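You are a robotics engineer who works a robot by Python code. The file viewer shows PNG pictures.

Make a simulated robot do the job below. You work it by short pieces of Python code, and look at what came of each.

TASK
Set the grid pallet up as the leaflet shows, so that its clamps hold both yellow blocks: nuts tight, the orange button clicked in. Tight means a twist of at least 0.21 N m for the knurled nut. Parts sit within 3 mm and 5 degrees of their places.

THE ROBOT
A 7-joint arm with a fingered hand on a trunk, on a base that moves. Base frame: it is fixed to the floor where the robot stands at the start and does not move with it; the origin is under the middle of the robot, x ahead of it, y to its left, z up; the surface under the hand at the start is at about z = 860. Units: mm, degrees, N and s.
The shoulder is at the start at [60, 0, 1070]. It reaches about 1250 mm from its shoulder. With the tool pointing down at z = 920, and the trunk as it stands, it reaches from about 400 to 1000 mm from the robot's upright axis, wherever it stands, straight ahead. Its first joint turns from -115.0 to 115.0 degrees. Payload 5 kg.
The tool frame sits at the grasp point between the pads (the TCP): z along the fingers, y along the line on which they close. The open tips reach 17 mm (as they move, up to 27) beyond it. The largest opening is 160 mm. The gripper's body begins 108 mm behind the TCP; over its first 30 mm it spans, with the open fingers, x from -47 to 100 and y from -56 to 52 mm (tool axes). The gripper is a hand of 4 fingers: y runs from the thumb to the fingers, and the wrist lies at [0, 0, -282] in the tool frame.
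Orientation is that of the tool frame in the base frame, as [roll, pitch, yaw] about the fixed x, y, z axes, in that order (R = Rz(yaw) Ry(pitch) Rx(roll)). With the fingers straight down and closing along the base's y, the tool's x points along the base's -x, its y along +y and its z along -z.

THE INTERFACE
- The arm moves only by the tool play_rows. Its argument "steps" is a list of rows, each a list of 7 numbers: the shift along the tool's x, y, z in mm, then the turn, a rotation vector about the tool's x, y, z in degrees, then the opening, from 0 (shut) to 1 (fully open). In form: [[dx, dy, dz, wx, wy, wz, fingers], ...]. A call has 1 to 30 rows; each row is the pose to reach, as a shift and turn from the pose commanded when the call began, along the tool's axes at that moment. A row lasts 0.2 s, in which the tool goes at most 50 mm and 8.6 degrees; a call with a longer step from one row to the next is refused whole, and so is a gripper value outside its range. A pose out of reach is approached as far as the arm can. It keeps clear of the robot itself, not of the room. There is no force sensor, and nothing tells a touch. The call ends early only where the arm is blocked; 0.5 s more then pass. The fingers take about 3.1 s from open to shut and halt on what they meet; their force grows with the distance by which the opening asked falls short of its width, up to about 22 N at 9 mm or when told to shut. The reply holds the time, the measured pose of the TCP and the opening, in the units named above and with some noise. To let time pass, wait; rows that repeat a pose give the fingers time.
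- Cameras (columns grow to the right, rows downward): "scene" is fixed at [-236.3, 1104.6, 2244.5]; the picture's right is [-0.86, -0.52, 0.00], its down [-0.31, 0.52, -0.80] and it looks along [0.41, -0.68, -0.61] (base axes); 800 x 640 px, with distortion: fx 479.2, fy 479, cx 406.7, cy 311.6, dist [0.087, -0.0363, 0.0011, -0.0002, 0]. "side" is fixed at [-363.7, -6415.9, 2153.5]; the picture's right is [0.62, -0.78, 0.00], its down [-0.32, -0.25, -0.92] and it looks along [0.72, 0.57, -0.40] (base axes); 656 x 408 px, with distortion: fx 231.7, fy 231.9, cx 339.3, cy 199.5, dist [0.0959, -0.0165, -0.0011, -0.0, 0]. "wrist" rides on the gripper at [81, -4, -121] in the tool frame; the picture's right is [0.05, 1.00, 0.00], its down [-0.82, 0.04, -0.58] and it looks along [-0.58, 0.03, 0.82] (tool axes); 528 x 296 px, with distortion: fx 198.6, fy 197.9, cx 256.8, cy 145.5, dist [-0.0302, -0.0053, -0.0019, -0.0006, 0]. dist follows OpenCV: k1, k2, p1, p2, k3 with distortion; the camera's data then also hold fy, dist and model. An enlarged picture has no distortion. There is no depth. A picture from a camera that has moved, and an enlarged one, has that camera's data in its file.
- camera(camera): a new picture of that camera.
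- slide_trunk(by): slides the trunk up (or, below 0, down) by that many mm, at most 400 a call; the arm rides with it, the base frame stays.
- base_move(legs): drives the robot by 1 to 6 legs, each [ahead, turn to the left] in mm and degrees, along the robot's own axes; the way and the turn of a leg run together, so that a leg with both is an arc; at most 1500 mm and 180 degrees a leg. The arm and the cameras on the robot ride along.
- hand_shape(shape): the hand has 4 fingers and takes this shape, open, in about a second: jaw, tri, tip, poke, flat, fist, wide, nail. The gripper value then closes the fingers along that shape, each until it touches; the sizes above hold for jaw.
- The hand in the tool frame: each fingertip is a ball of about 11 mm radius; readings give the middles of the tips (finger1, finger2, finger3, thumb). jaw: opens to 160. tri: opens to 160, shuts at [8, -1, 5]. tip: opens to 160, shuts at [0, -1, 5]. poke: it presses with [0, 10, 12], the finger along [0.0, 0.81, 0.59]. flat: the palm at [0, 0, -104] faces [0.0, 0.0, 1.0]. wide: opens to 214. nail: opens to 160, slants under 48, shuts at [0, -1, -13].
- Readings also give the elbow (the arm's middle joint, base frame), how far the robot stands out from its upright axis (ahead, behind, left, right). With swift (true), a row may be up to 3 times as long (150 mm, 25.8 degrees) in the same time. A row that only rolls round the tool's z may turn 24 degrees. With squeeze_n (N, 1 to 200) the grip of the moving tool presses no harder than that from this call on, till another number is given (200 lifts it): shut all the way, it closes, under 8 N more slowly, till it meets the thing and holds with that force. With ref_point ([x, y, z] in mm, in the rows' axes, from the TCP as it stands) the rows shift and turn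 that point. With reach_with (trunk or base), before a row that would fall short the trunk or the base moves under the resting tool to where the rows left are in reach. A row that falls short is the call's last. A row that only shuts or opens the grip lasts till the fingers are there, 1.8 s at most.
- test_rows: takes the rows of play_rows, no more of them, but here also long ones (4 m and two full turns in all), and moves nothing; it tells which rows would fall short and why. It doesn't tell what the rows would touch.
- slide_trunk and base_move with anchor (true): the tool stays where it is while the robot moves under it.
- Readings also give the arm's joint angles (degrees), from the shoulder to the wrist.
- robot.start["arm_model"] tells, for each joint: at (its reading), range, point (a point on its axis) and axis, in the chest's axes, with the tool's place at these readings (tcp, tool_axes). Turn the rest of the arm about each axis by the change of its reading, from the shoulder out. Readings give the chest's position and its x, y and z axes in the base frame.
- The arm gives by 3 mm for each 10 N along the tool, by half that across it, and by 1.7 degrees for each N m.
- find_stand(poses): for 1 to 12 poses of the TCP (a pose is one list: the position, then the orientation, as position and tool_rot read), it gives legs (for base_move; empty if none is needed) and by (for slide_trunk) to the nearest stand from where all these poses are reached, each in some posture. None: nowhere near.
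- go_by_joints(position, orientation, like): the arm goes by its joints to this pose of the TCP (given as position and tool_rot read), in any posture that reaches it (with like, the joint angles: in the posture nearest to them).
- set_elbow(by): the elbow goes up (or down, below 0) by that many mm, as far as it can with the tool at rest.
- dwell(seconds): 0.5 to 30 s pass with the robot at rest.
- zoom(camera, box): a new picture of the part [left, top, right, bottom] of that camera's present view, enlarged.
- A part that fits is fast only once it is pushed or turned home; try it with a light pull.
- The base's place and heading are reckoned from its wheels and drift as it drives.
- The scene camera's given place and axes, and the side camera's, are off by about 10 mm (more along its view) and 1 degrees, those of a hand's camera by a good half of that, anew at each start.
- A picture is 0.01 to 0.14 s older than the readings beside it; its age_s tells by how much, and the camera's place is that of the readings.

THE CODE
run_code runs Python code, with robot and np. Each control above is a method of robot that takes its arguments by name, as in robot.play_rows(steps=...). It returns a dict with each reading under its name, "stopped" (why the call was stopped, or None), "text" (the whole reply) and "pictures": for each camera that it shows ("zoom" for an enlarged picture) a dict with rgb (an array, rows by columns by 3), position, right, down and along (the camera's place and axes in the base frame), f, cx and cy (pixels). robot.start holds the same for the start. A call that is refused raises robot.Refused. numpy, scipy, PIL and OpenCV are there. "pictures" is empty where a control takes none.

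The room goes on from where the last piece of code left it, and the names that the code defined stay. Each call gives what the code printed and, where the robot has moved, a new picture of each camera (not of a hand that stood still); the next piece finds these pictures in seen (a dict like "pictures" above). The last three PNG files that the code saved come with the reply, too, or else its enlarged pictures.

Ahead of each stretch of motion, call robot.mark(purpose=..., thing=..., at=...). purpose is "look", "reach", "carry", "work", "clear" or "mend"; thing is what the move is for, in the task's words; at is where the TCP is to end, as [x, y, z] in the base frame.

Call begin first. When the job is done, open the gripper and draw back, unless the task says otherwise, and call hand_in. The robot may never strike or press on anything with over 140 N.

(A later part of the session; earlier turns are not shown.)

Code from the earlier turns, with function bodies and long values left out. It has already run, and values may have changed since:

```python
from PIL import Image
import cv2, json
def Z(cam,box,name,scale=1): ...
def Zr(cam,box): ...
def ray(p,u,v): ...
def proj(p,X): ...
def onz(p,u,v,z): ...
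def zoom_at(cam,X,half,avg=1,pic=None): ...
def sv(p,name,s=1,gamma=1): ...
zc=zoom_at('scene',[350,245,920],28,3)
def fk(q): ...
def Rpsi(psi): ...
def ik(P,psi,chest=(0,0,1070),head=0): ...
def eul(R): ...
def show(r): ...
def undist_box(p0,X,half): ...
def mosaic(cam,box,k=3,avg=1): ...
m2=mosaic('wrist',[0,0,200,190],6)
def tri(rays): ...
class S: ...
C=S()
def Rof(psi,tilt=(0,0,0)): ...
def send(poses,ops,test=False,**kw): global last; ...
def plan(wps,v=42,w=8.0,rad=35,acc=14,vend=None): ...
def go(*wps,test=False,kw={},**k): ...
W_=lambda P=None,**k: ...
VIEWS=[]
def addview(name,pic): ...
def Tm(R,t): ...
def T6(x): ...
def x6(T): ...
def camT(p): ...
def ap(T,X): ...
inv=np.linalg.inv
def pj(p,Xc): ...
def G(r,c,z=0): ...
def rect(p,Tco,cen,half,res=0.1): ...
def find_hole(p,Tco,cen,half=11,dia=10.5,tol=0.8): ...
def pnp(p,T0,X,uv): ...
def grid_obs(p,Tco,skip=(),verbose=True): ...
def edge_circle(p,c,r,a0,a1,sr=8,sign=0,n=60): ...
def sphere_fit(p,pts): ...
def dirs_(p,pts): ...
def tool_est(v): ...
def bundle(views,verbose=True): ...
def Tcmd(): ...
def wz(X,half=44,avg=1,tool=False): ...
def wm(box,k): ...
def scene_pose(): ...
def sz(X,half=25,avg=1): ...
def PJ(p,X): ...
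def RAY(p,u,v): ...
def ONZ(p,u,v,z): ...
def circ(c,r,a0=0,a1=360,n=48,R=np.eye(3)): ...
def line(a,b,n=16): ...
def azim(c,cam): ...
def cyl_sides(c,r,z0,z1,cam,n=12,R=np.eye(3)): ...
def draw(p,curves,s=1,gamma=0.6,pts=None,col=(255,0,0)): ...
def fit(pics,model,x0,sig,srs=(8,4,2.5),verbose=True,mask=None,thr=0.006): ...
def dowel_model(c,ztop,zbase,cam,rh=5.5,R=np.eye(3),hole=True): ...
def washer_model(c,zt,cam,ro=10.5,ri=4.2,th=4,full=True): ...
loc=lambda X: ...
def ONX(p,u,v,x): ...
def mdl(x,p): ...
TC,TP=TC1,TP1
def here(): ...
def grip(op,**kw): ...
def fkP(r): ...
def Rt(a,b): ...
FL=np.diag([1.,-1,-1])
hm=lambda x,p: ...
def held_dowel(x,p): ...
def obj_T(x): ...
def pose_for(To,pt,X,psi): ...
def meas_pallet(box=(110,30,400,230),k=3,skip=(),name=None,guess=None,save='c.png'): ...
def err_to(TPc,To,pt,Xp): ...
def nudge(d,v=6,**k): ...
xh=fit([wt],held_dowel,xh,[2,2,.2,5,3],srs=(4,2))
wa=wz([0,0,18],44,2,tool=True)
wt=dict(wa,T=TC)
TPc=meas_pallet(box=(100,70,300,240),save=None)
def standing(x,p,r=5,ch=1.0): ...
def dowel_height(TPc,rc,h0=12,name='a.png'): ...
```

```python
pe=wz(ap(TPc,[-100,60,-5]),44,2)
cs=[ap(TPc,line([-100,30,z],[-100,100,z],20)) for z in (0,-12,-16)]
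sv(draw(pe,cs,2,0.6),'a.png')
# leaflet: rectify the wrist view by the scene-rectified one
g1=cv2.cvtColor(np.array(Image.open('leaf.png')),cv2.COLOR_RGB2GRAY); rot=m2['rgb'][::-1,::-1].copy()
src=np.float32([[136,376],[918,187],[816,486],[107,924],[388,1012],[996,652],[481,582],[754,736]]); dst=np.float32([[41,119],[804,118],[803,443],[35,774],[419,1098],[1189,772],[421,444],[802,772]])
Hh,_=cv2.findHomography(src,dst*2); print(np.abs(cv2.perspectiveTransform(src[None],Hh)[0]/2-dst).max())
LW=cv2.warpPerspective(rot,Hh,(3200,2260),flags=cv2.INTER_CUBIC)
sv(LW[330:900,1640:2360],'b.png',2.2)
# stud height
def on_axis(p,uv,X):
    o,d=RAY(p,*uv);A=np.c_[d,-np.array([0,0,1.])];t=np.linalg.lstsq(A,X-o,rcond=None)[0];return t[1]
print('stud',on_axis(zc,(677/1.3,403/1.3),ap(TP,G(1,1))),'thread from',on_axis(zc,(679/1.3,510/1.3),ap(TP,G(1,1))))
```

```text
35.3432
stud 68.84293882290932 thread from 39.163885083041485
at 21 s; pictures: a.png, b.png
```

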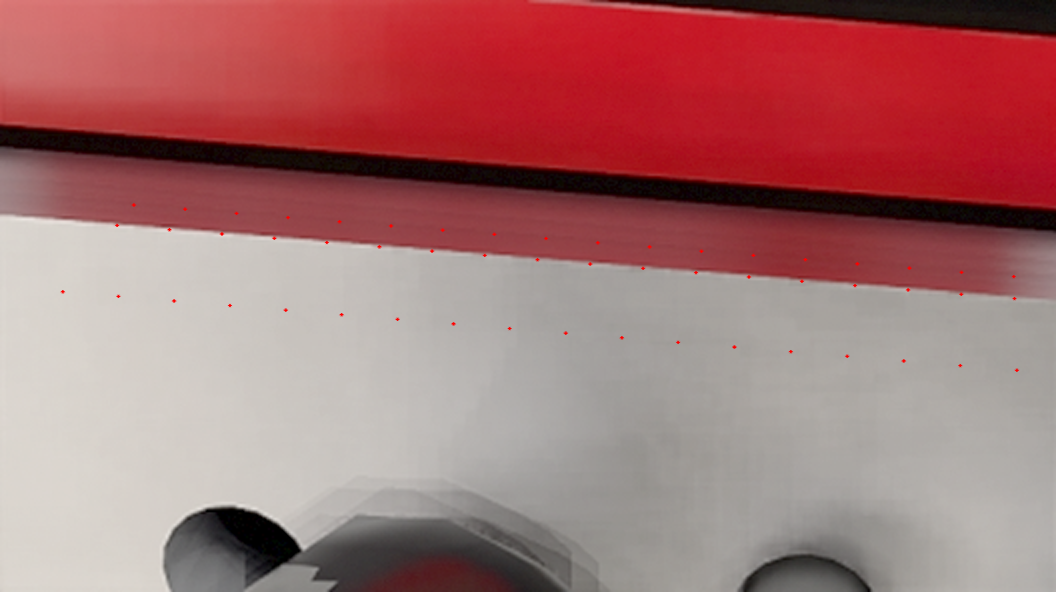

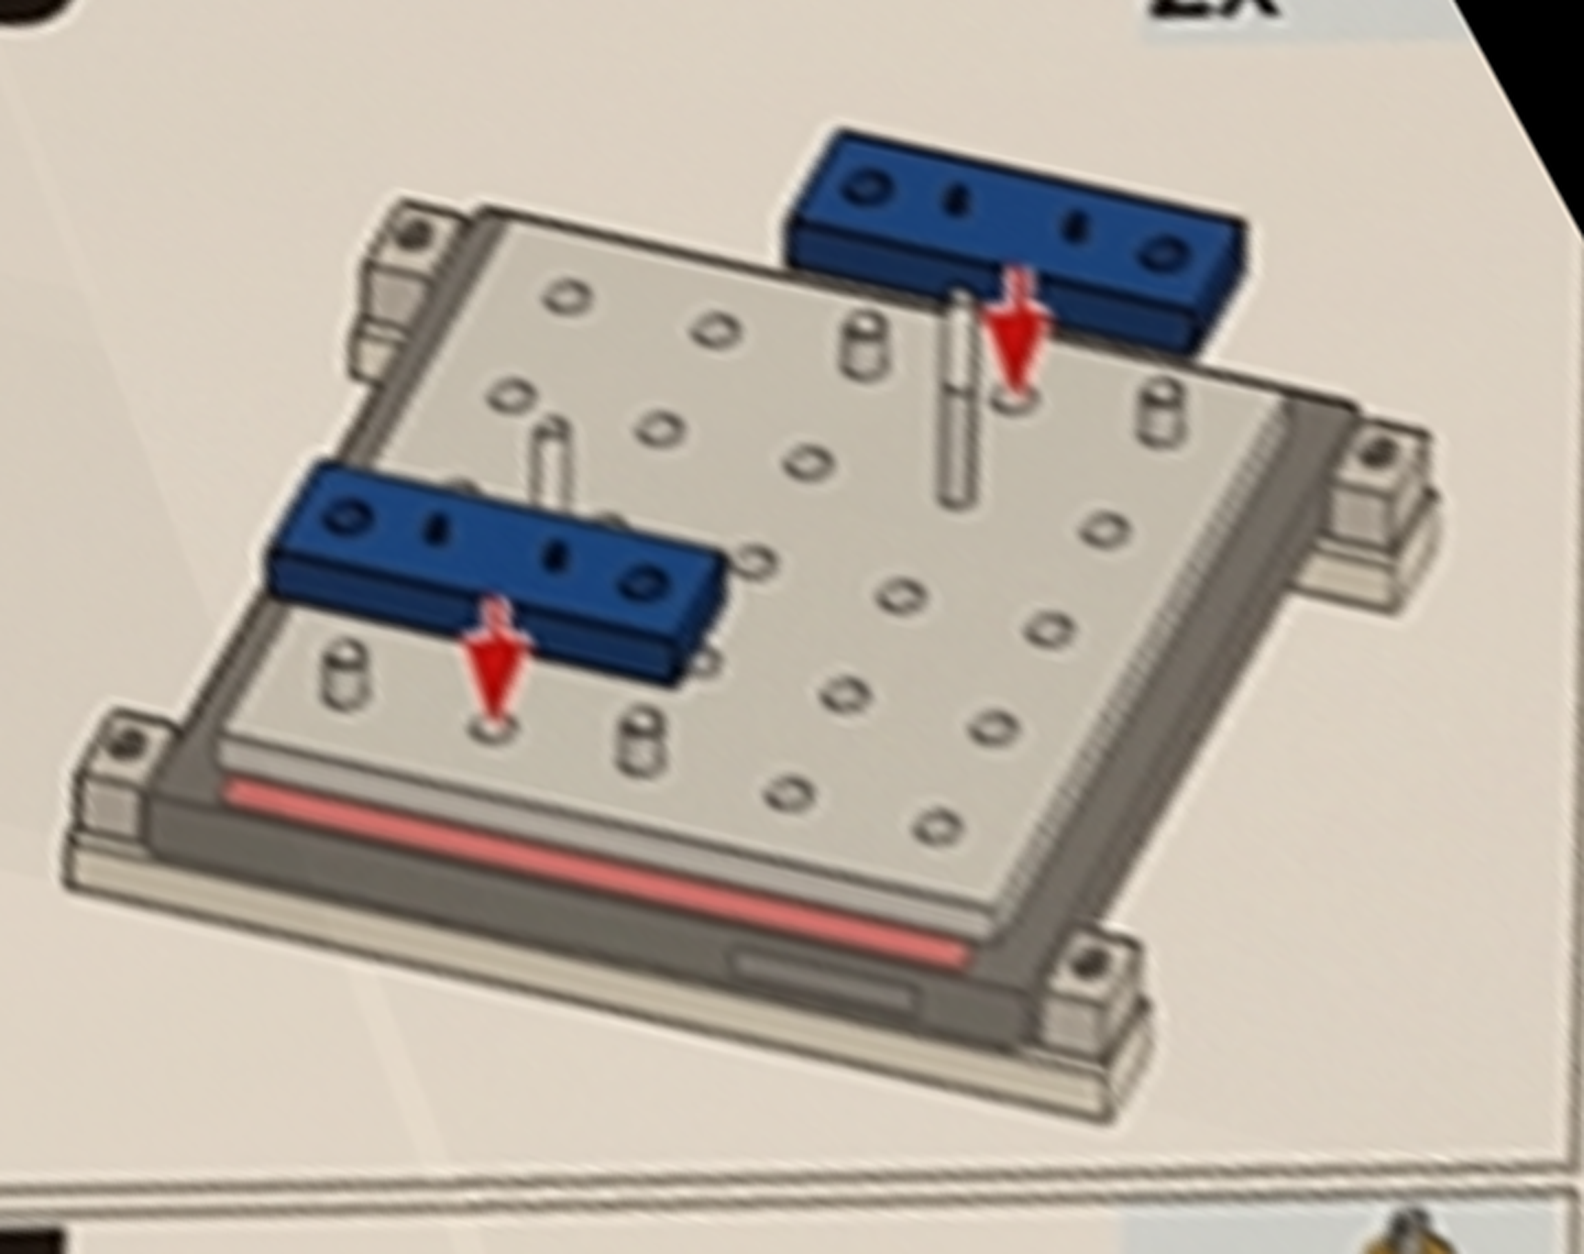

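```python
vs=[v for v in VIEWS if 'X' in v]
TC1,TP1,xb=bundle(vs,verbose=False);print(x6(TC1),x6(TP1))
for i,v in enumerate(vs):
    Ta,Tb,Tc=tool_est(v);d=(x6(inv(Tc)@Ta)+x6(inv(Tc)@Tb))/3;Tt=Tc@T6(d)@T6(xb[12+6*i:18+6*i])
    print(v['name'],'true',Tt[:3,3]-Tc[:3,3],'read',Ta[:3,3]-Tc[:3,3],'cam',Tb[:3,3]-Tc[:3,3],'fk',fkP(v['r'])+[-120.5,0.6,1069.7]-Tc[:3,3])
```

```text
[  82.25   -6.65 -121.47  -28.15  -26.38   83.76] [355.03 233.37 913.21   0.     0.    15.52]
m1 true [ 0.54  0.24 -0.13] read [ 1.6  0.9 -0.6] cam [-0.87  1.17 -0.63] fk [ 1.09 -1.85 -0.44]
m3 true [ 1.1  -0.32  0.21] read [ 0.7 -0.5 -0.4] cam [ 1.28 -1.01  0.03] fk [ 1.64 -2.05  0.31]
m5 true [-0.23  0.59 -0.57] read [0.9 1.9 0.5] cam [1.42 1.12 0.22] fk [ 0.1  -0.03  0.17]
m6 true [1.39 0.41 0.01] read [2.3 0.1 0.1] cam [ 1.74 -0.14 -0.04] fk [ 2.51 -0.57 -0.35]
v5 true [1.63 0.53 0.63] read [1.74 0.1  1.37] cam [1.52 0.3  0.12] fk [ 2.46 -1.39  0.59]
v6 true [1.55 0.01 1.19] read [ 1.78 -0.54  1.77] cam [2.29 1.12 2.15] fk [ 1.99 -1.    1.1 ]
v7 true [ 1.05  0.06 -0.25] read [2.56 0.48 0.17] cam [ 2.09 -0.44 -1.5 ] fk [ 1.82 -0.96 -0.21]
at 21 s; pictures: none, as the robot has not moved
```

```python
TC,TP=TC1,TP1; er=TP[:3,0].copy();ec=-TP[:3,1].copy()
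OFF=np.array([1.4,0.3,0.2])
D0=np.array([212.8,427.4,870.9])
def dpos(i): return D0-50*i*ec
def look_dowel(name='a.png'):
    wa=wz([0,0,10],44,2,tool=True)
    def m(x,p):
        c3=np.array(x[:3]);cam=p['T'][:3,3];a=azim(c3,cam)
        return [circ(c3+[0,0,13],5,a-80,a+80,24),circ(c3,5.6,a-70,a+70,24)]+cyl_sides(c3,5,12,5,cam,8)
    x=fit([wa],m,[C.P[0],C.P[1],870.9-OFF[2]],[2,2,.01],srs=(14,7,3))
    sv(draw(wa,m(x,wa),2),name);e=ap(inv(Tcmd()),x);print('dowel foot in tool',e);return x
robot.mark(purpose='reach',thing='second dowel',at=list(dpos(1)+[0,0,19.6]))
P=dpos(1)+[0,0,19.8]-OFF
r=go(W_(C.P+[0,0,32],rad=14),W_(P+[0,0,62],tilt=[0,0,0],psi=195.5,rad=30),W_(P+[0,0,12],rad=1),W_(P,v=10))
x=look_dowel()
```

```text
t 23.1 pos [200.3, 474.5, 891.2] rot [-179.8, 0.1, -164.8] open 22.0 stopped None
  tips [[29.7, 125.5, -14.8], [0.3, 21.7, 7.3], [-29.4, 124.7, -15.2], [-0.4, -24.1, 3.6]] q [-20.9, 31.0, 49.4, 120.8, -34.9, 43.6, -12.4]
  cmd [198.02 475.28 890.5 ] 195.5 [0. 0. 0.]
fit [198.3 476.6 870.7] sd [0.04 0.03 0.01] n 64 / 64 med px 0.45
dowel foot in tool [-0.62  1.2  19.8 ]
at 23 s; pictures: scene, wrist, side, a.png
```

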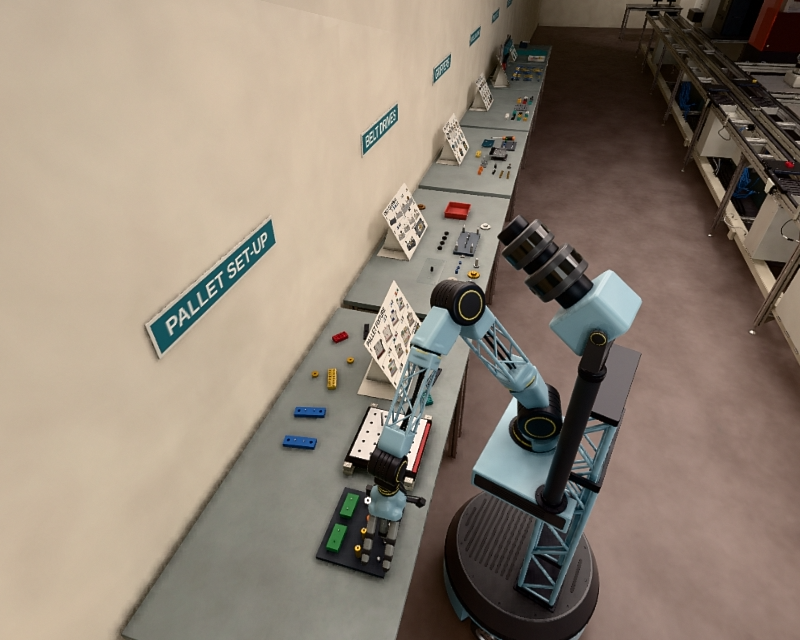

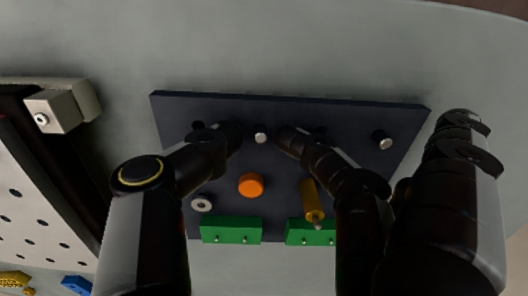

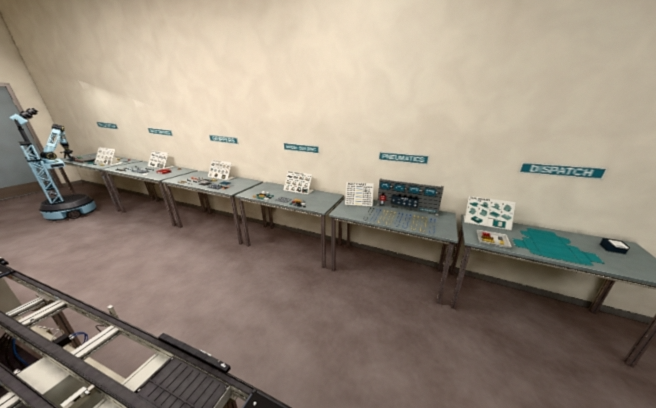

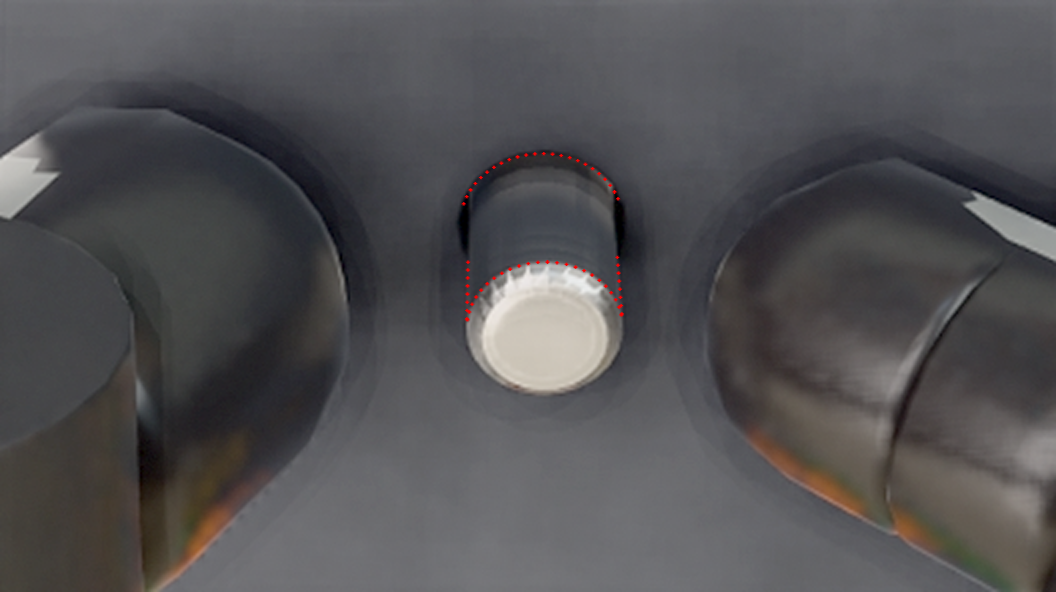

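```python
def close_at(P,sq=12,n=2):
    return send([(np.array(P),C.psi,C.tilt)]*(n+1),[C.op]+[0]*n,squeeze_n=sq)
r=close_at(C.P+C.R@[-0.4,1.8,0.4])
robot.mark(purpose='carry',thing='second dowel',at=list(ap(TP,G(0,2,20))))
def see_dowel(x0,sig=(2,2,.25,5,3),TPc=None,rc=None,name='a.png'):
    wa=wz([0,0,18],44,2,tool=True);wt=dict(wa,T=TC)
    x=fit([wt],held_dowel,x0,sig,srs=(12,6,3,2))
    cs=[ap(Tcmd(),c) for c in held_dowel(x,wt)]
    if TPc is not None: cs.append(circ(ap(TPc,G(*rc)),5.15));print('end',err_to(TPc,obj_T(x),[0,0,-26],G(*rc)))
    sv(draw(wa,cs,2),name);return x
To=obj_T([-0.4,-0.7,5.2,-2,0])
tg=pose_for(To,[0,0,-26],ap(TP,G(0,2,8))-OFF,195.5)
r=go(W_(C.P+[0,0,18],v=9,rad=1),W_(C.P+[0,0,80],rad=25),W_(tg['P']+[0,0,16],tilt=tg['tilt'],rad=14),dict(tg,v=10))
TPc=meas_pallet(skip=[(0,0)])
xh=see_dowel([-0.4,-0.7,5.2,-2,0],TPc=TPc,rc=(0,2))
```

```text
t 24.2 pos [199.5, 477.3, 892.5] rot [-179.6, 0.2, -164.7] open 4.4 stopped None
  tips [[29.7, 125.5, -14.8], [-0.5, 14.4, 7.7], [-29.4, 124.7, -15.2], [0.5, -17.2, 5.1]] q [-21.2, 31.1, 49.3, 120.4, -35.0, 43.9, -12.3]
  cmd [197.93 477.12 890.1 ] 195.5 [0. 0. 0.]
t 27.4 pos [276.1, 213.7, 952.5] rot [-178.0, 0.1, -164.3] open 5.6 stopped None
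  tips [[30.0, 94.1, 4.0], [1.1, 12.2, 5.8], [-30.0, 100.2, 3.0], [0.4, -15.9, 4.1]] q [25.9, 7.8, 62.6, 137.2, -13.9, 40.6, -58.2]
  cmd [275.92 212.41 952.19] 195.5 [2. 0. 0.]
pallet: [(0, 3), (0, 4), (1, 2), (2, 1), (2, 2), (3, 0), (3, 1), (3, 2), (4, 0), (4, 1), (4, 2)] delta [-0.5  -1.42 -0.12  0.03  0.17 -0.06] rms 0.05 sd [0.03 0.01 0.04]
fit [-0.65 -0.63  5.32  1.05  1.81] sd [0.16 0.13 0.24 0.37 0.2 ] n 82 / 82 med px 0.28
end [-1.52  0.11  7.61]
at 27 s; pictures: scene, wrist, side, c.png, a.png
```

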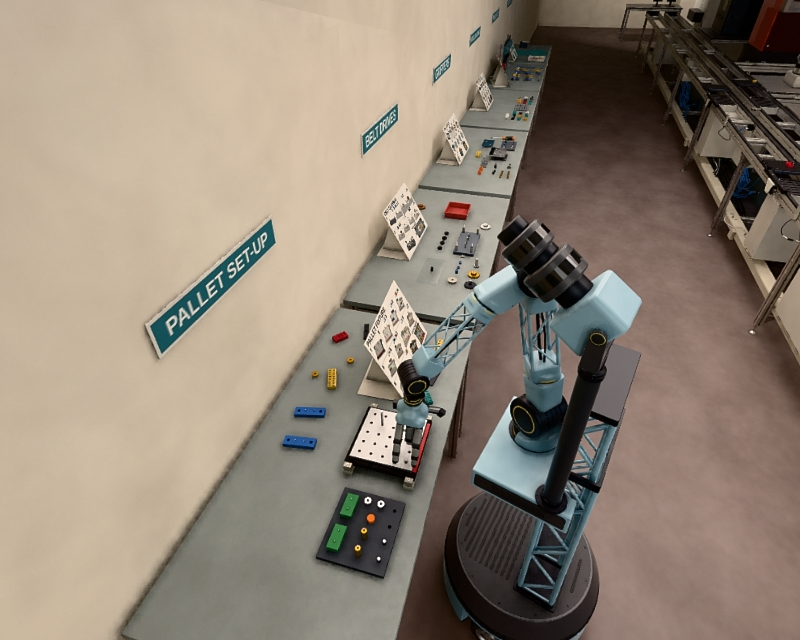

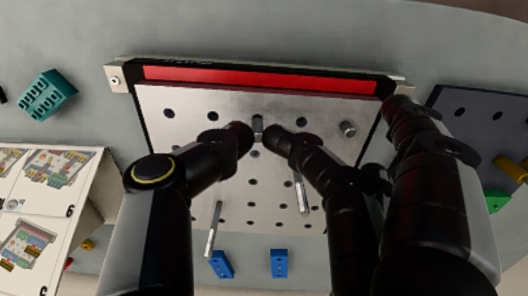

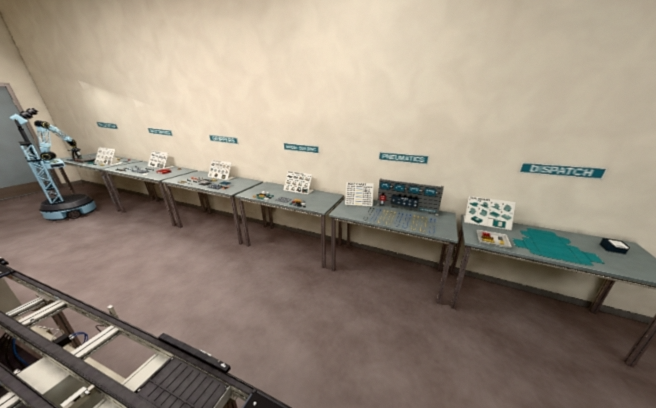

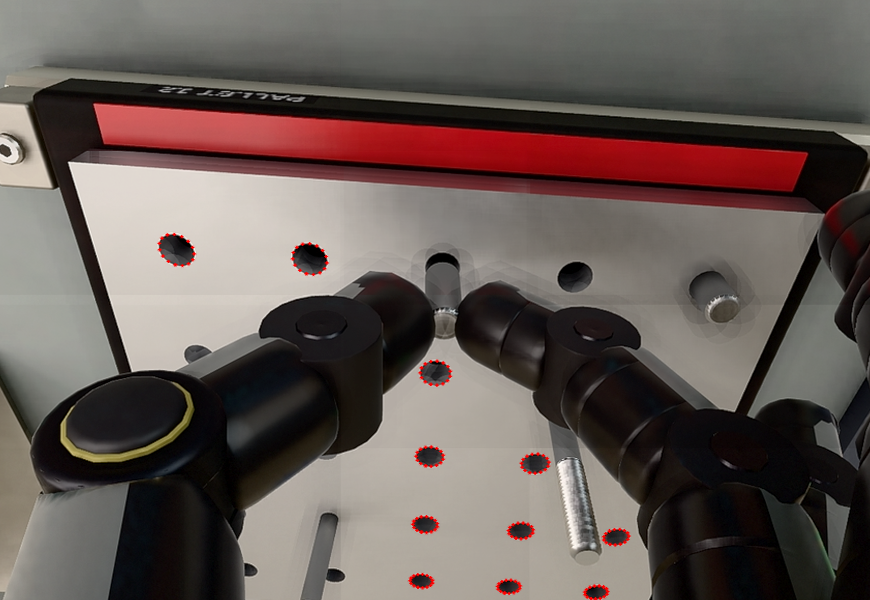

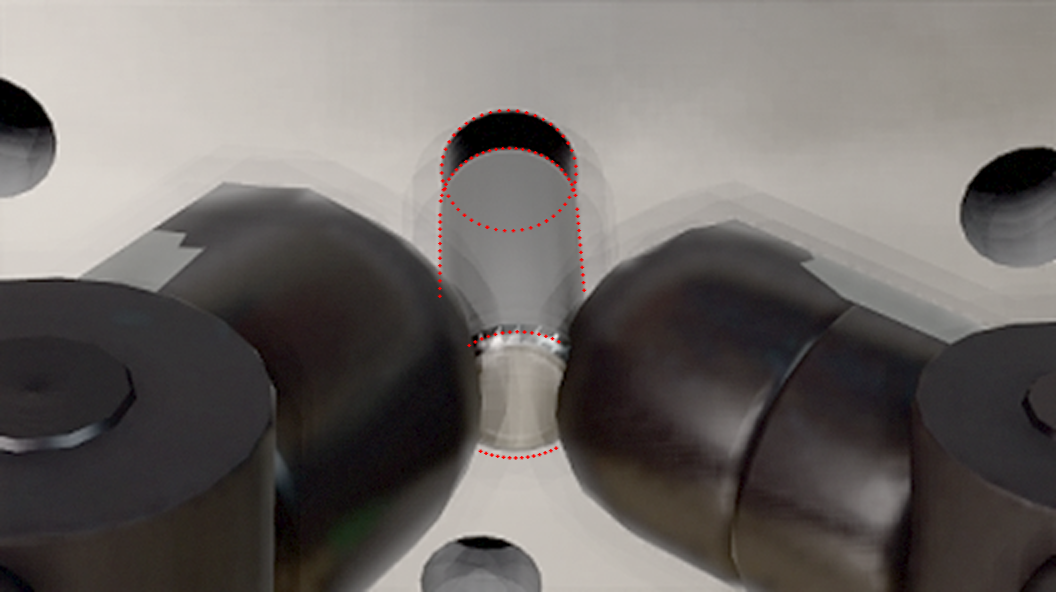

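```python
def held_dowel(x,p):
    top=x[:3];R=Rt(x[3],x[4])@FL;cam=p['T'][:3,3];d=R.T@(cam-top);a=np.degrees(np.arctan2(d[1],d[0]));L=26;ch=1.0
    return [circ(top-R[:,2]*ch,5,a+150,a+210,20,R),circ(top-R[:,2]*(L-ch),5,a-80,a+80,30,R)]+cyl_sides(top,5,-13,-(L-2),cam,12,R)
def see_dowel(x0,sig=(.4,2,.8,5,1.5),TPc=None,rc=None,name='a.png',srs=(10,5,2)):
    wa=wz([0,0,18],44,2,tool=True);wt=dict(wa,T=TC)
    x=fit([wt],held_dowel,x0,sig,srs=srs)
    cs=[ap(Tcmd(),c) for c in held_dowel(x,wt)]
    if TPc is not None: cs.append(circ(ap(TPc,G(*rc)),5.15));print('end',err_to(TPc,obj_T(x),[0,0,-26],G(*rc)))
    sv(draw(wa,cs,2),name);return x
xh=see_dowel([-0.5,-0.6,6,1,0],TPc=TPc,rc=(0,2),srs=(4,2),name='b.png')
tg=pose_for(obj_T(xh),[0,0,-26],ap(TPc,G(0,2,1.3)),195.5)
r=go(dict(tg,v=4))
TPc=meas_pallet(skip=[(0,0)],box=(130,70,400,230),save=None)
xh=see_dowel(xh,TPc=TPc,rc=(0,2),srs=(4,2))
```

```text
fit [-0.57 -0.61  6.09  1.01  0.59] sd [0.3  0.12 0.41 0.33 0.28] n 74 / 74 med px 0.17
end [-1.04  0.11  6.82]
t 28.6 pos [278.6, 211.5, 947.2] rot [179.0, 0.6, -164.5] open 5.6 stopped None
  tips [[30.0, 94.1, 4.0], [1.1, 12.2, 5.8], [-30.0, 100.2, 3.0], [0.1, -14.8, 4.2]] q [29.1, 7.9, 63.4, 138.2, -10.4, 37.9, -63.2]
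  cmd [277.07 210.87 946.73] 195.5 [-1.01 -0.59  0.  ]
pallet: [(0, 3), (0, 4), (2, 1), (2, 2), (3, 1), (3, 2), (4, 0), (4, 1), (4, 2)] delta [-0.59  0.02  0.14  0.29 -0.12 -0.01] rms 0.03 sd [0.03 0.01 0.04]
fit [-0.61 -0.62  6.15  0.95  0.59] sd [0.31 0.13 0.43 0.36 0.3 ] n 74 / 74 med px 0.21
end [ 0.13 -1.34  1.39]
at 29 s; pictures: scene, wrist, side, b.png, a.png
```

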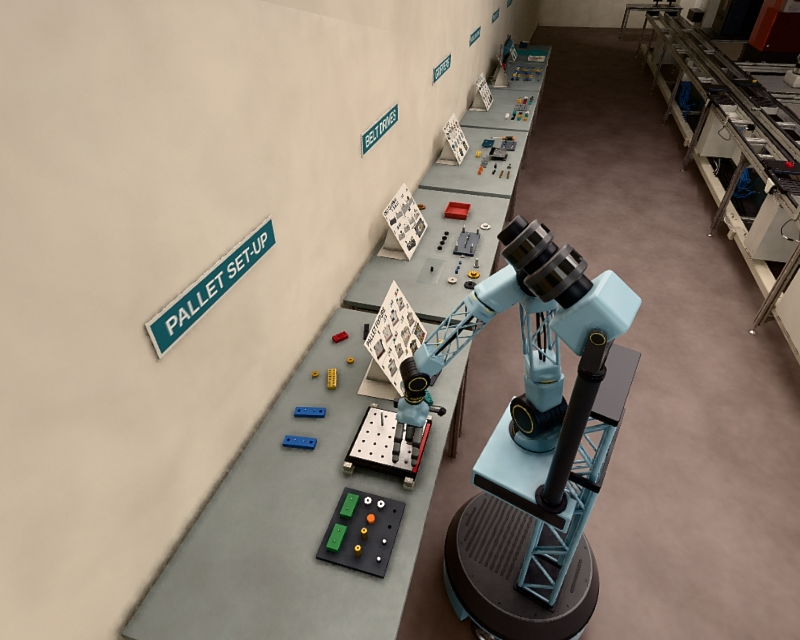

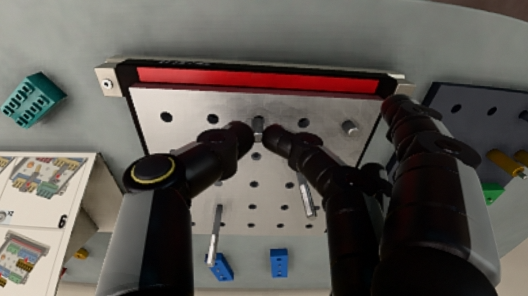

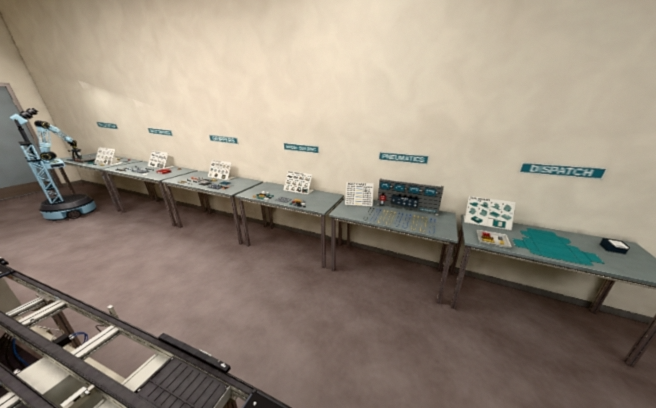

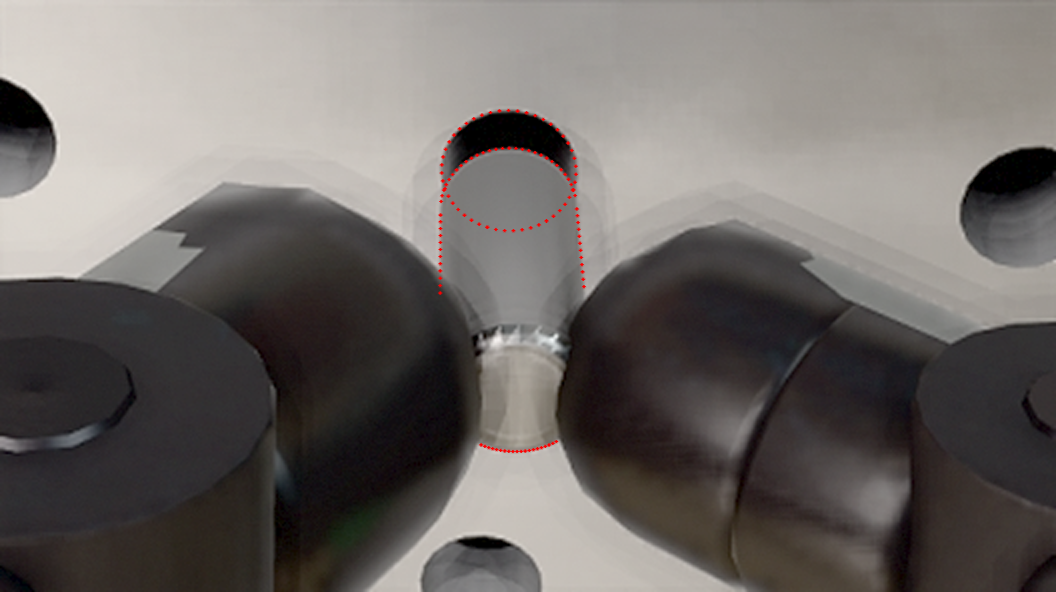

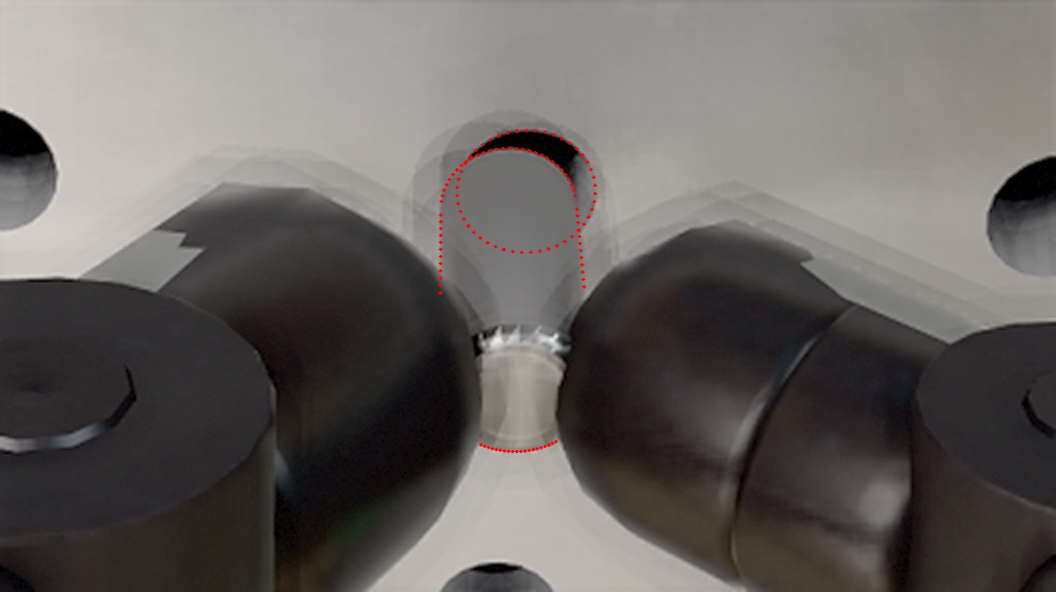

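```python
def align(To,pt,Xp,skip=(),box=(130,70,400,230),tol=0.55,h=1.0,n=3,k=3):
    global TPc
    for i in range(n):
        e=err_to(TPc,To,pt,Xp);print('err',e)
        if np.hypot(e[0],e[1])<tol and e[2]<h+1.6: return e
        nudge([-e[0],-e[1],min(0,h-e[2])],v=4)
        TPc=meas_pallet(skip=skip,box=box,save=None,k=k)
    e=err_to(TPc,To,pt,Xp);print('err',e);return e
e=align(obj_T(xh),[0,0,-26],G(0,2),skip=[(0,0)])
def insert(e,depth,v=3,**k):
    d=TP[:3,:3]@[-e[0],-e[1],0]
    return go(W_(C.P+d+[0,0,-e[2]-0.3],v=2,rad=1),W_(C.P+d+[0,0,-e[2]-depth],v=v),**k)
if np.hypot(*e[:2])<0.7:
    robot.mark(purpose='work',thing='second dowel',at=list(C.P-[0,0,12]))
    insert(e,11.2)
    TPc=meas_pallet(skip=[(0,0)],box=(130,70,400,230),save=None)
    wa=wz([0,0,18],44,2,tool=True);wt=dict(wa,T=TC)
    sv(draw(wa,[circ(ap(TPc,G(0,2)),5.15)]+[ap(Tcmd(),c) for c in held_dowel(xh,wt)],2),'a.png')
    print('end',err_to(TPc,obj_T(xh),[0,0,-26],G(0,2)))
```

```text
err [ 0.13 -1.34  1.39]
t 29.3 pos [278.4, 212.2, 946.5] rot [179.0, 0.6, -164.5] open 5.6 stopped None
  tips [[30.0, 94.1, 4.0], [1.1, 12.2, 5.8], [-30.0, 100.2, 3.0], [0.1, -16.6, 3.7]] q [28.7, 8.1, 63.2, 138.2, -10.8, 37.7, -62.7]
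  cmd [276.59 212.12 946.34] 195.5 [-1.01 -0.59  0.  ]
pallet: [(0, 3), (0, 4), (2, 1), (2, 2), (3, 1), (3, 2), (4, 0), (4, 1), (4, 2)] delta [-1.33  0.34  0.95  0.06  0.01 -0.04] rms 0.04 sd [0.04 0.01 0.04]
err [ 0.73 -0.37  0.01]
t 29.7 pos [275.8, 213.3, 945.4] rot [179.0, 0.6, -164.5] open 5.6 stopped None
  tips [[30.0, 94.1, 4.0], [1.1, 12.2, 5.8], [-30.0, 100.2, 3.0], [-0.1, -14.7, 3.4]] q [28.7, 8.0, 63.3, 138.3, -10.6, 37.7, -62.7]
  cmd [275.78 212.28 946.34] 195.5 [-1.01 -0.59  0.  ]
pallet: [(0, 3), (0, 4), (2, 1), (2, 2), (3, 1), (3, 2), (4, 1), (4, 2)] delta [-1.14  0.2   0.47  0.04  0.02 -0.02] rms 0.03 sd [0.04 0.01 0.04]
err [-0.18  0.17  0.47]
t 31.1 pos [278.4, 213.1, 934.9] rot [179.0, 0.6, -164.5] open 5.6 stopped None
  tips [[30.0, 94.1, 4.0], [1.1, 12.2, 5.8], [-30.0, 100.2, 3.0], [0.1, -15.3, 4.1]] q [26.3, 10.1, 61.5, 138.7, -13.9, 36.4, -59.5]
  cmd [276.   212.16 934.67] 195.5 [-1.01 -0.59  0.  ]
pallet: [(0, 4), (2, 1), (2, 2), (2, 3), (3, 1), (3, 2)] delta [-1.33 -0.37  0.36  0.05 -0.03 -0.02] rms 0.03 sd [0.04 0.02 0.04]
end [  0.18   0.54 -11.01]
at 31 s; pictures: scene, wrist, side, a.png
```

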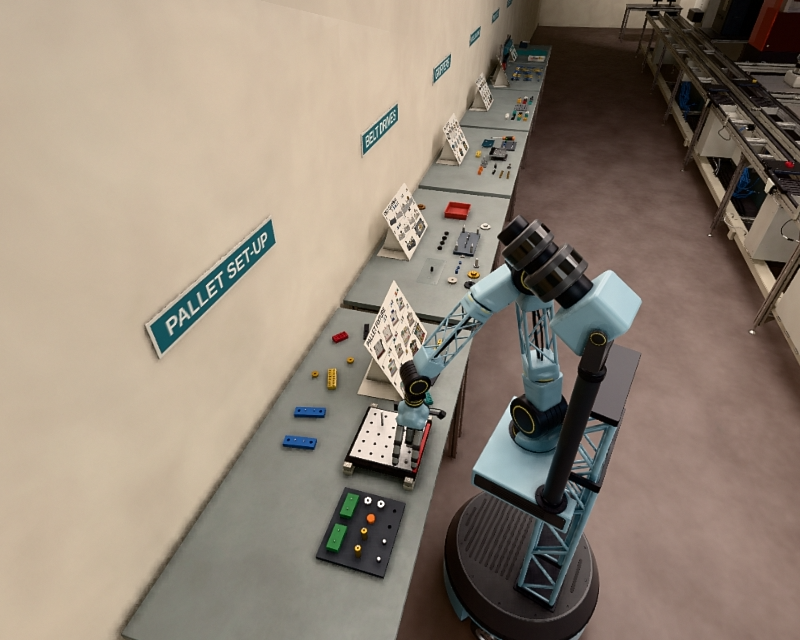

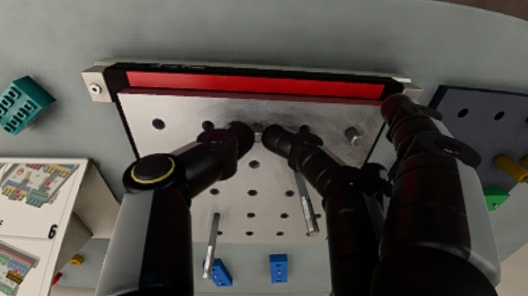

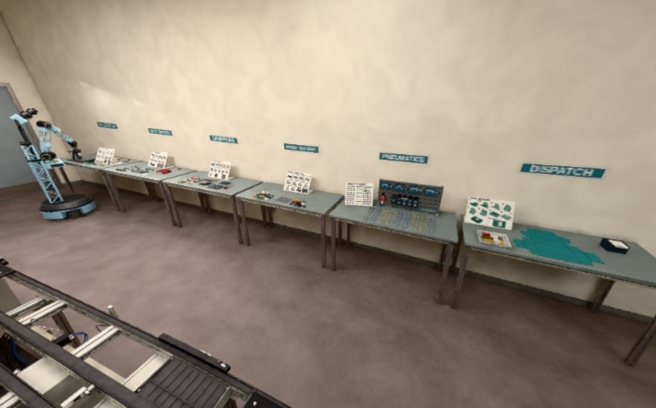

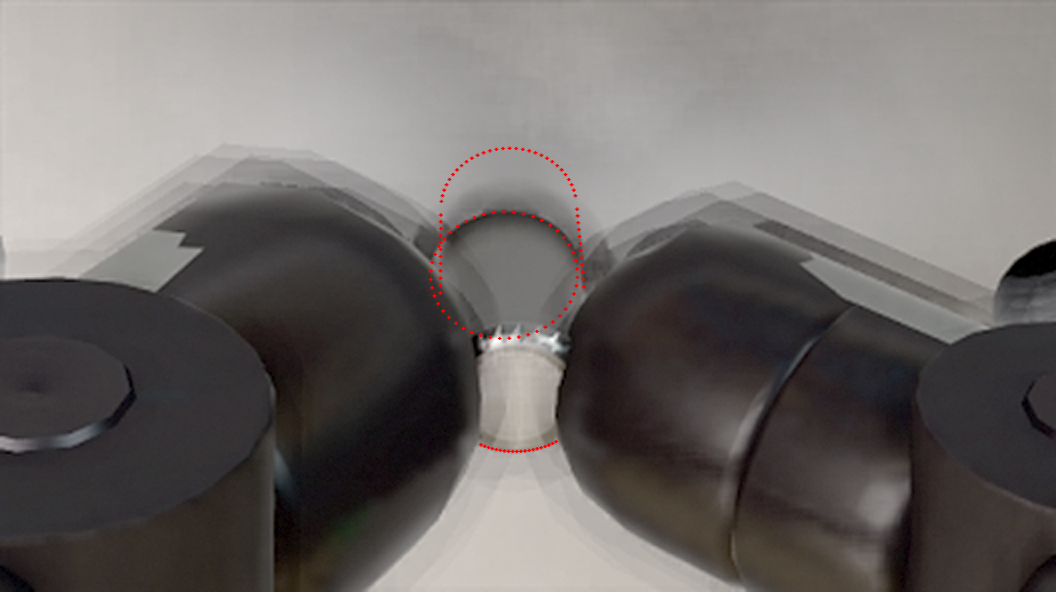

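```python
robot.mark(purpose='clear',thing='second dowel',at=list(C.P+[0,0,30]))
r=grip(22/160)
robot.mark(purpose='reach',thing='third dowel',at=list(dpos(2)+[0,0,19.6]))
P=dpos(2)+[0,0,19.6]-[1.4,-0.6,0.4]
r=go(W_(C.P+[0,0,36],rad=14),W_(P+[0,0,66],tilt=[0,0,0],psi=195.5,rad=30),W_(P+[0,0,12],rad=1),W_(P,v=10))
x=look_dowel()
s=sz(ap(TP,G(0,1,5)),30,2)
sv(draw(s,sum([standing(ap(TP,G(0,c,14)),s) for c in (0,2)],[]),1,0.8),'b.png')
```

```text
t 32.7 pos [278.2, 213.1, 935.1] rot [179.0, 0.6, -164.5] open 22.0 stopped None
  tips [[29.6, 125.6, -15.1], [-0.5, 22.9, 6.4], [-29.6, 121.1, -11.5], [-0.6, -24.3, 4.0]] q [26.4, 10.0, 61.6, 138.7, -13.8, 36.4, -59.6]
  cmd [276.   212.16 934.67] 195.5 [-1.01 -0.59  0.  ]
t 35.9 pos [185.4, 525.7, 890.8] rot [-179.7, 0.2, -164.7] open 21.9 stopped None
  tips [[30.1, 123.5, -12.6], [-0.5, 22.9, 6.4], [-30.6, 125.4, -15.6], [-0.6, -24.3, 4.0]] q [-28.2, 33.4, 46.3, 115.2, -34.1, 45.8, -10.6]
  cmd [184.65 524.36 890.1 ] 195.5 [0. 0. 0.]
fit [185.19 523.85 870.7 ] sd [0.04 0.03 0.01] n 64 / 64 med px 0.45
dowel foot in tool [-0.39 -0.64 19.4 ]
at 36 s; pictures: scene, wrist, side, a.png, b.png
```

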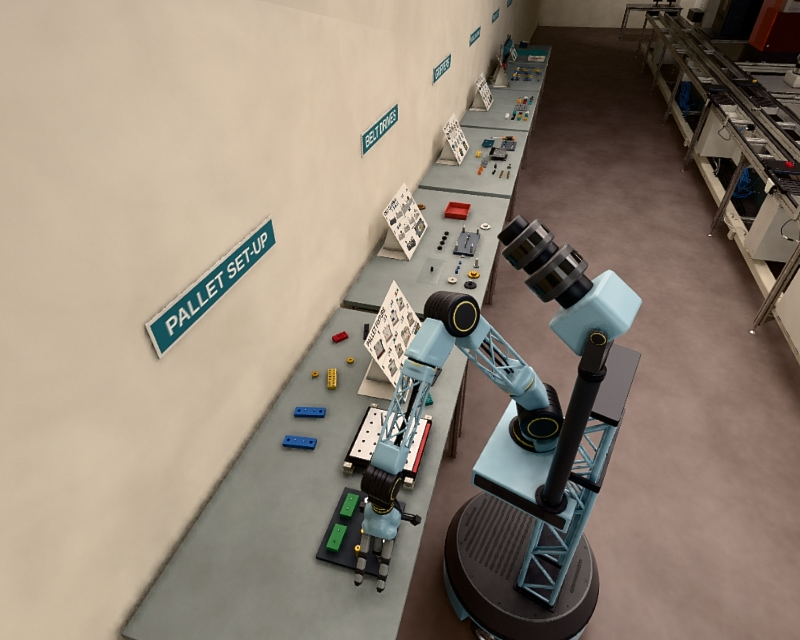

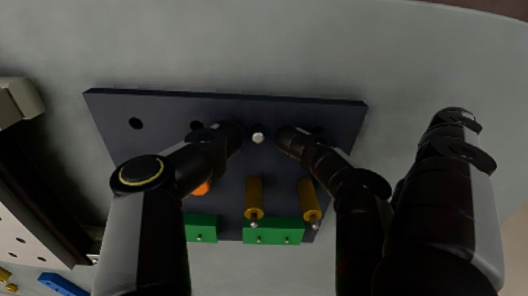

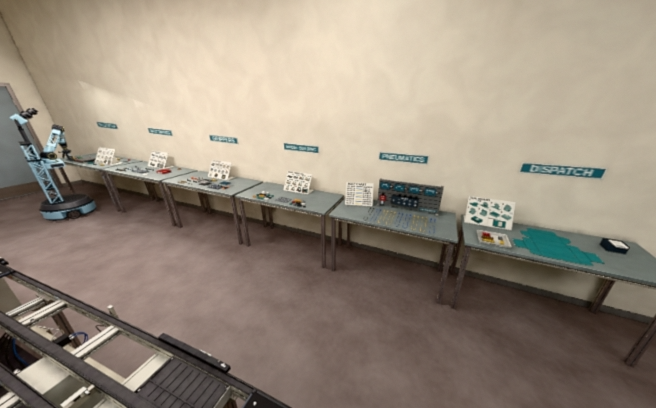

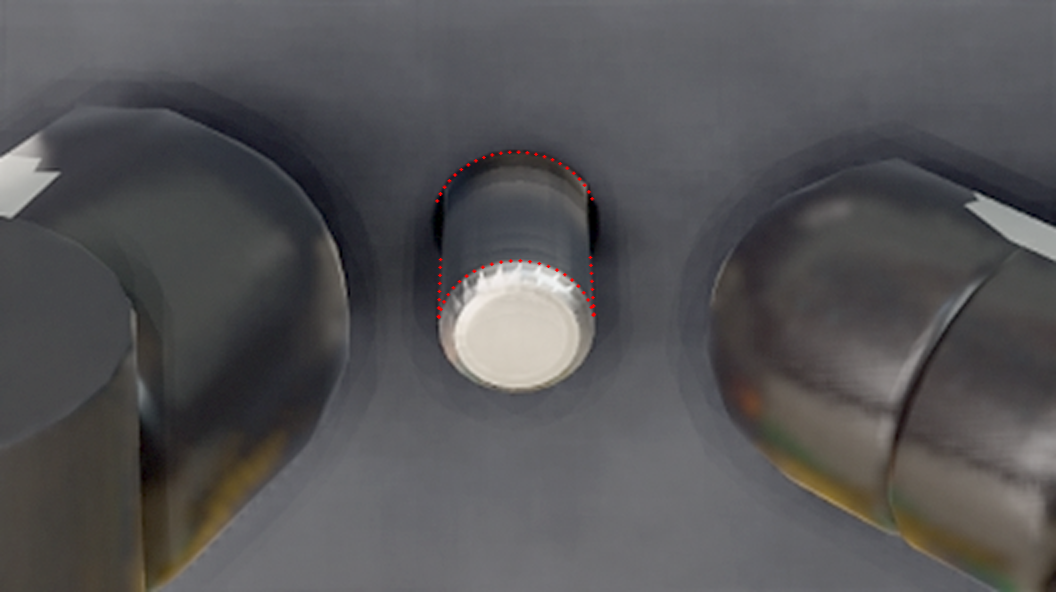

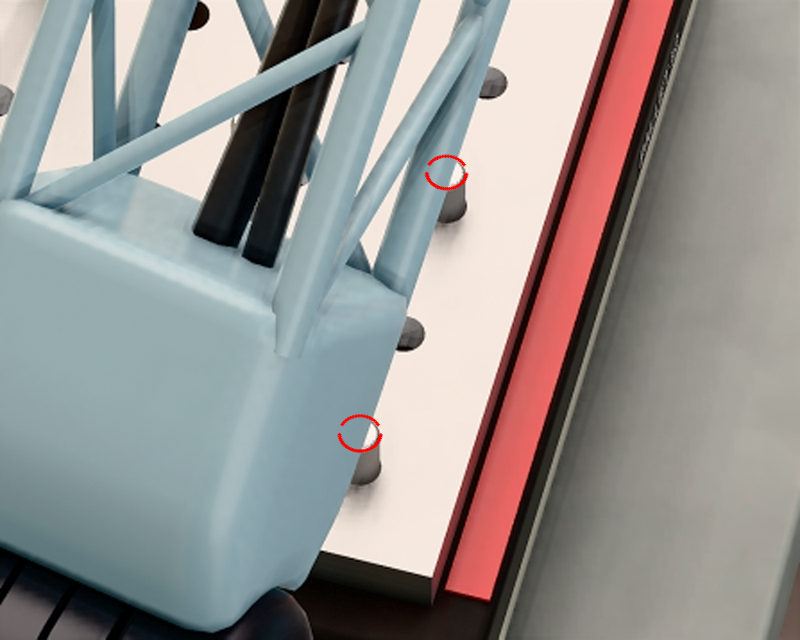

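```python
r=send([here()]*2,[0,0],squeeze_n=12)
robot.mark(purpose='carry',thing='third dowel',at=list(ap(TP,G(4,2,20))))
To=obj_T([-0.5,-0.6,6,0,0])
tg=pose_for(To,[0,0,-26],ap(TP,G(4,2,6))-OFF,195.5)
r=go(W_(C.P+[0,0,18],v=9,rad=1),W_(C.P+[0,0,80],rad=25),W_(tg['P']+[0,0,18],rad=14),dict(tg,v=10))
SK=[(0,0),(0,2)]
TPc=meas_pallet(skip=SK,box=(110,0,410,160))
xh=see_dowel([-0.5,-0.6,6,0,0],TPc=TPc,rc=(4,2))
```

```text
t 37.6 pos [185.4, 525.7, 890.3] rot [-179.8, 0.2, -164.7] open 6.2 stopped None
  tips [[29.9, 104.9, 0.3], [1.0, 13.7, 5.1], [-29.6, 107.9, -1.8], [-0.6, -15.7, 4.3]] q [-28.2, 33.4, 46.2, 115.3, -34.1, 45.7, -10.6]
  cmd [184.65 524.36 890.1 ] 195.5 [0. 0. 0.]
t 41.2 pos [432.3, 254.8, 951.3] rot [-179.9, 0.1, -164.8] open 6.2 stopped None
  tips [[30.3, 97.2, 4.1], [1.0, 13.7, 5.1], [-29.3, 97.0, 3.9], [-0.6, -15.7, 4.3]] q [13.3, 25.8, 49.5, 116.8, -26.3, 48.8, -53.9]
  cmd [430.07 254.92 951.01] 195.5 [0. 0. 0.]
pallet: [(2, 0), (2, 1), (2, 2), (3, 1), (3, 2), (3, 4), (4, 3), (4, 4)] delta [-2.   -0.64 -0.16  0.08  0.05  0.29] rms 0.06 sd [0.01 0.01 0.04]
fit [-1.15 -0.58  4.34  0.6  -0.29] sd [0.32 0.13 0.43 0.36 0.29] n 74 / 74 med px 0.2
end [1.34 0.08 7.69]
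at 41 s; pictures: scene, wrist, side, c.png, a.png
```

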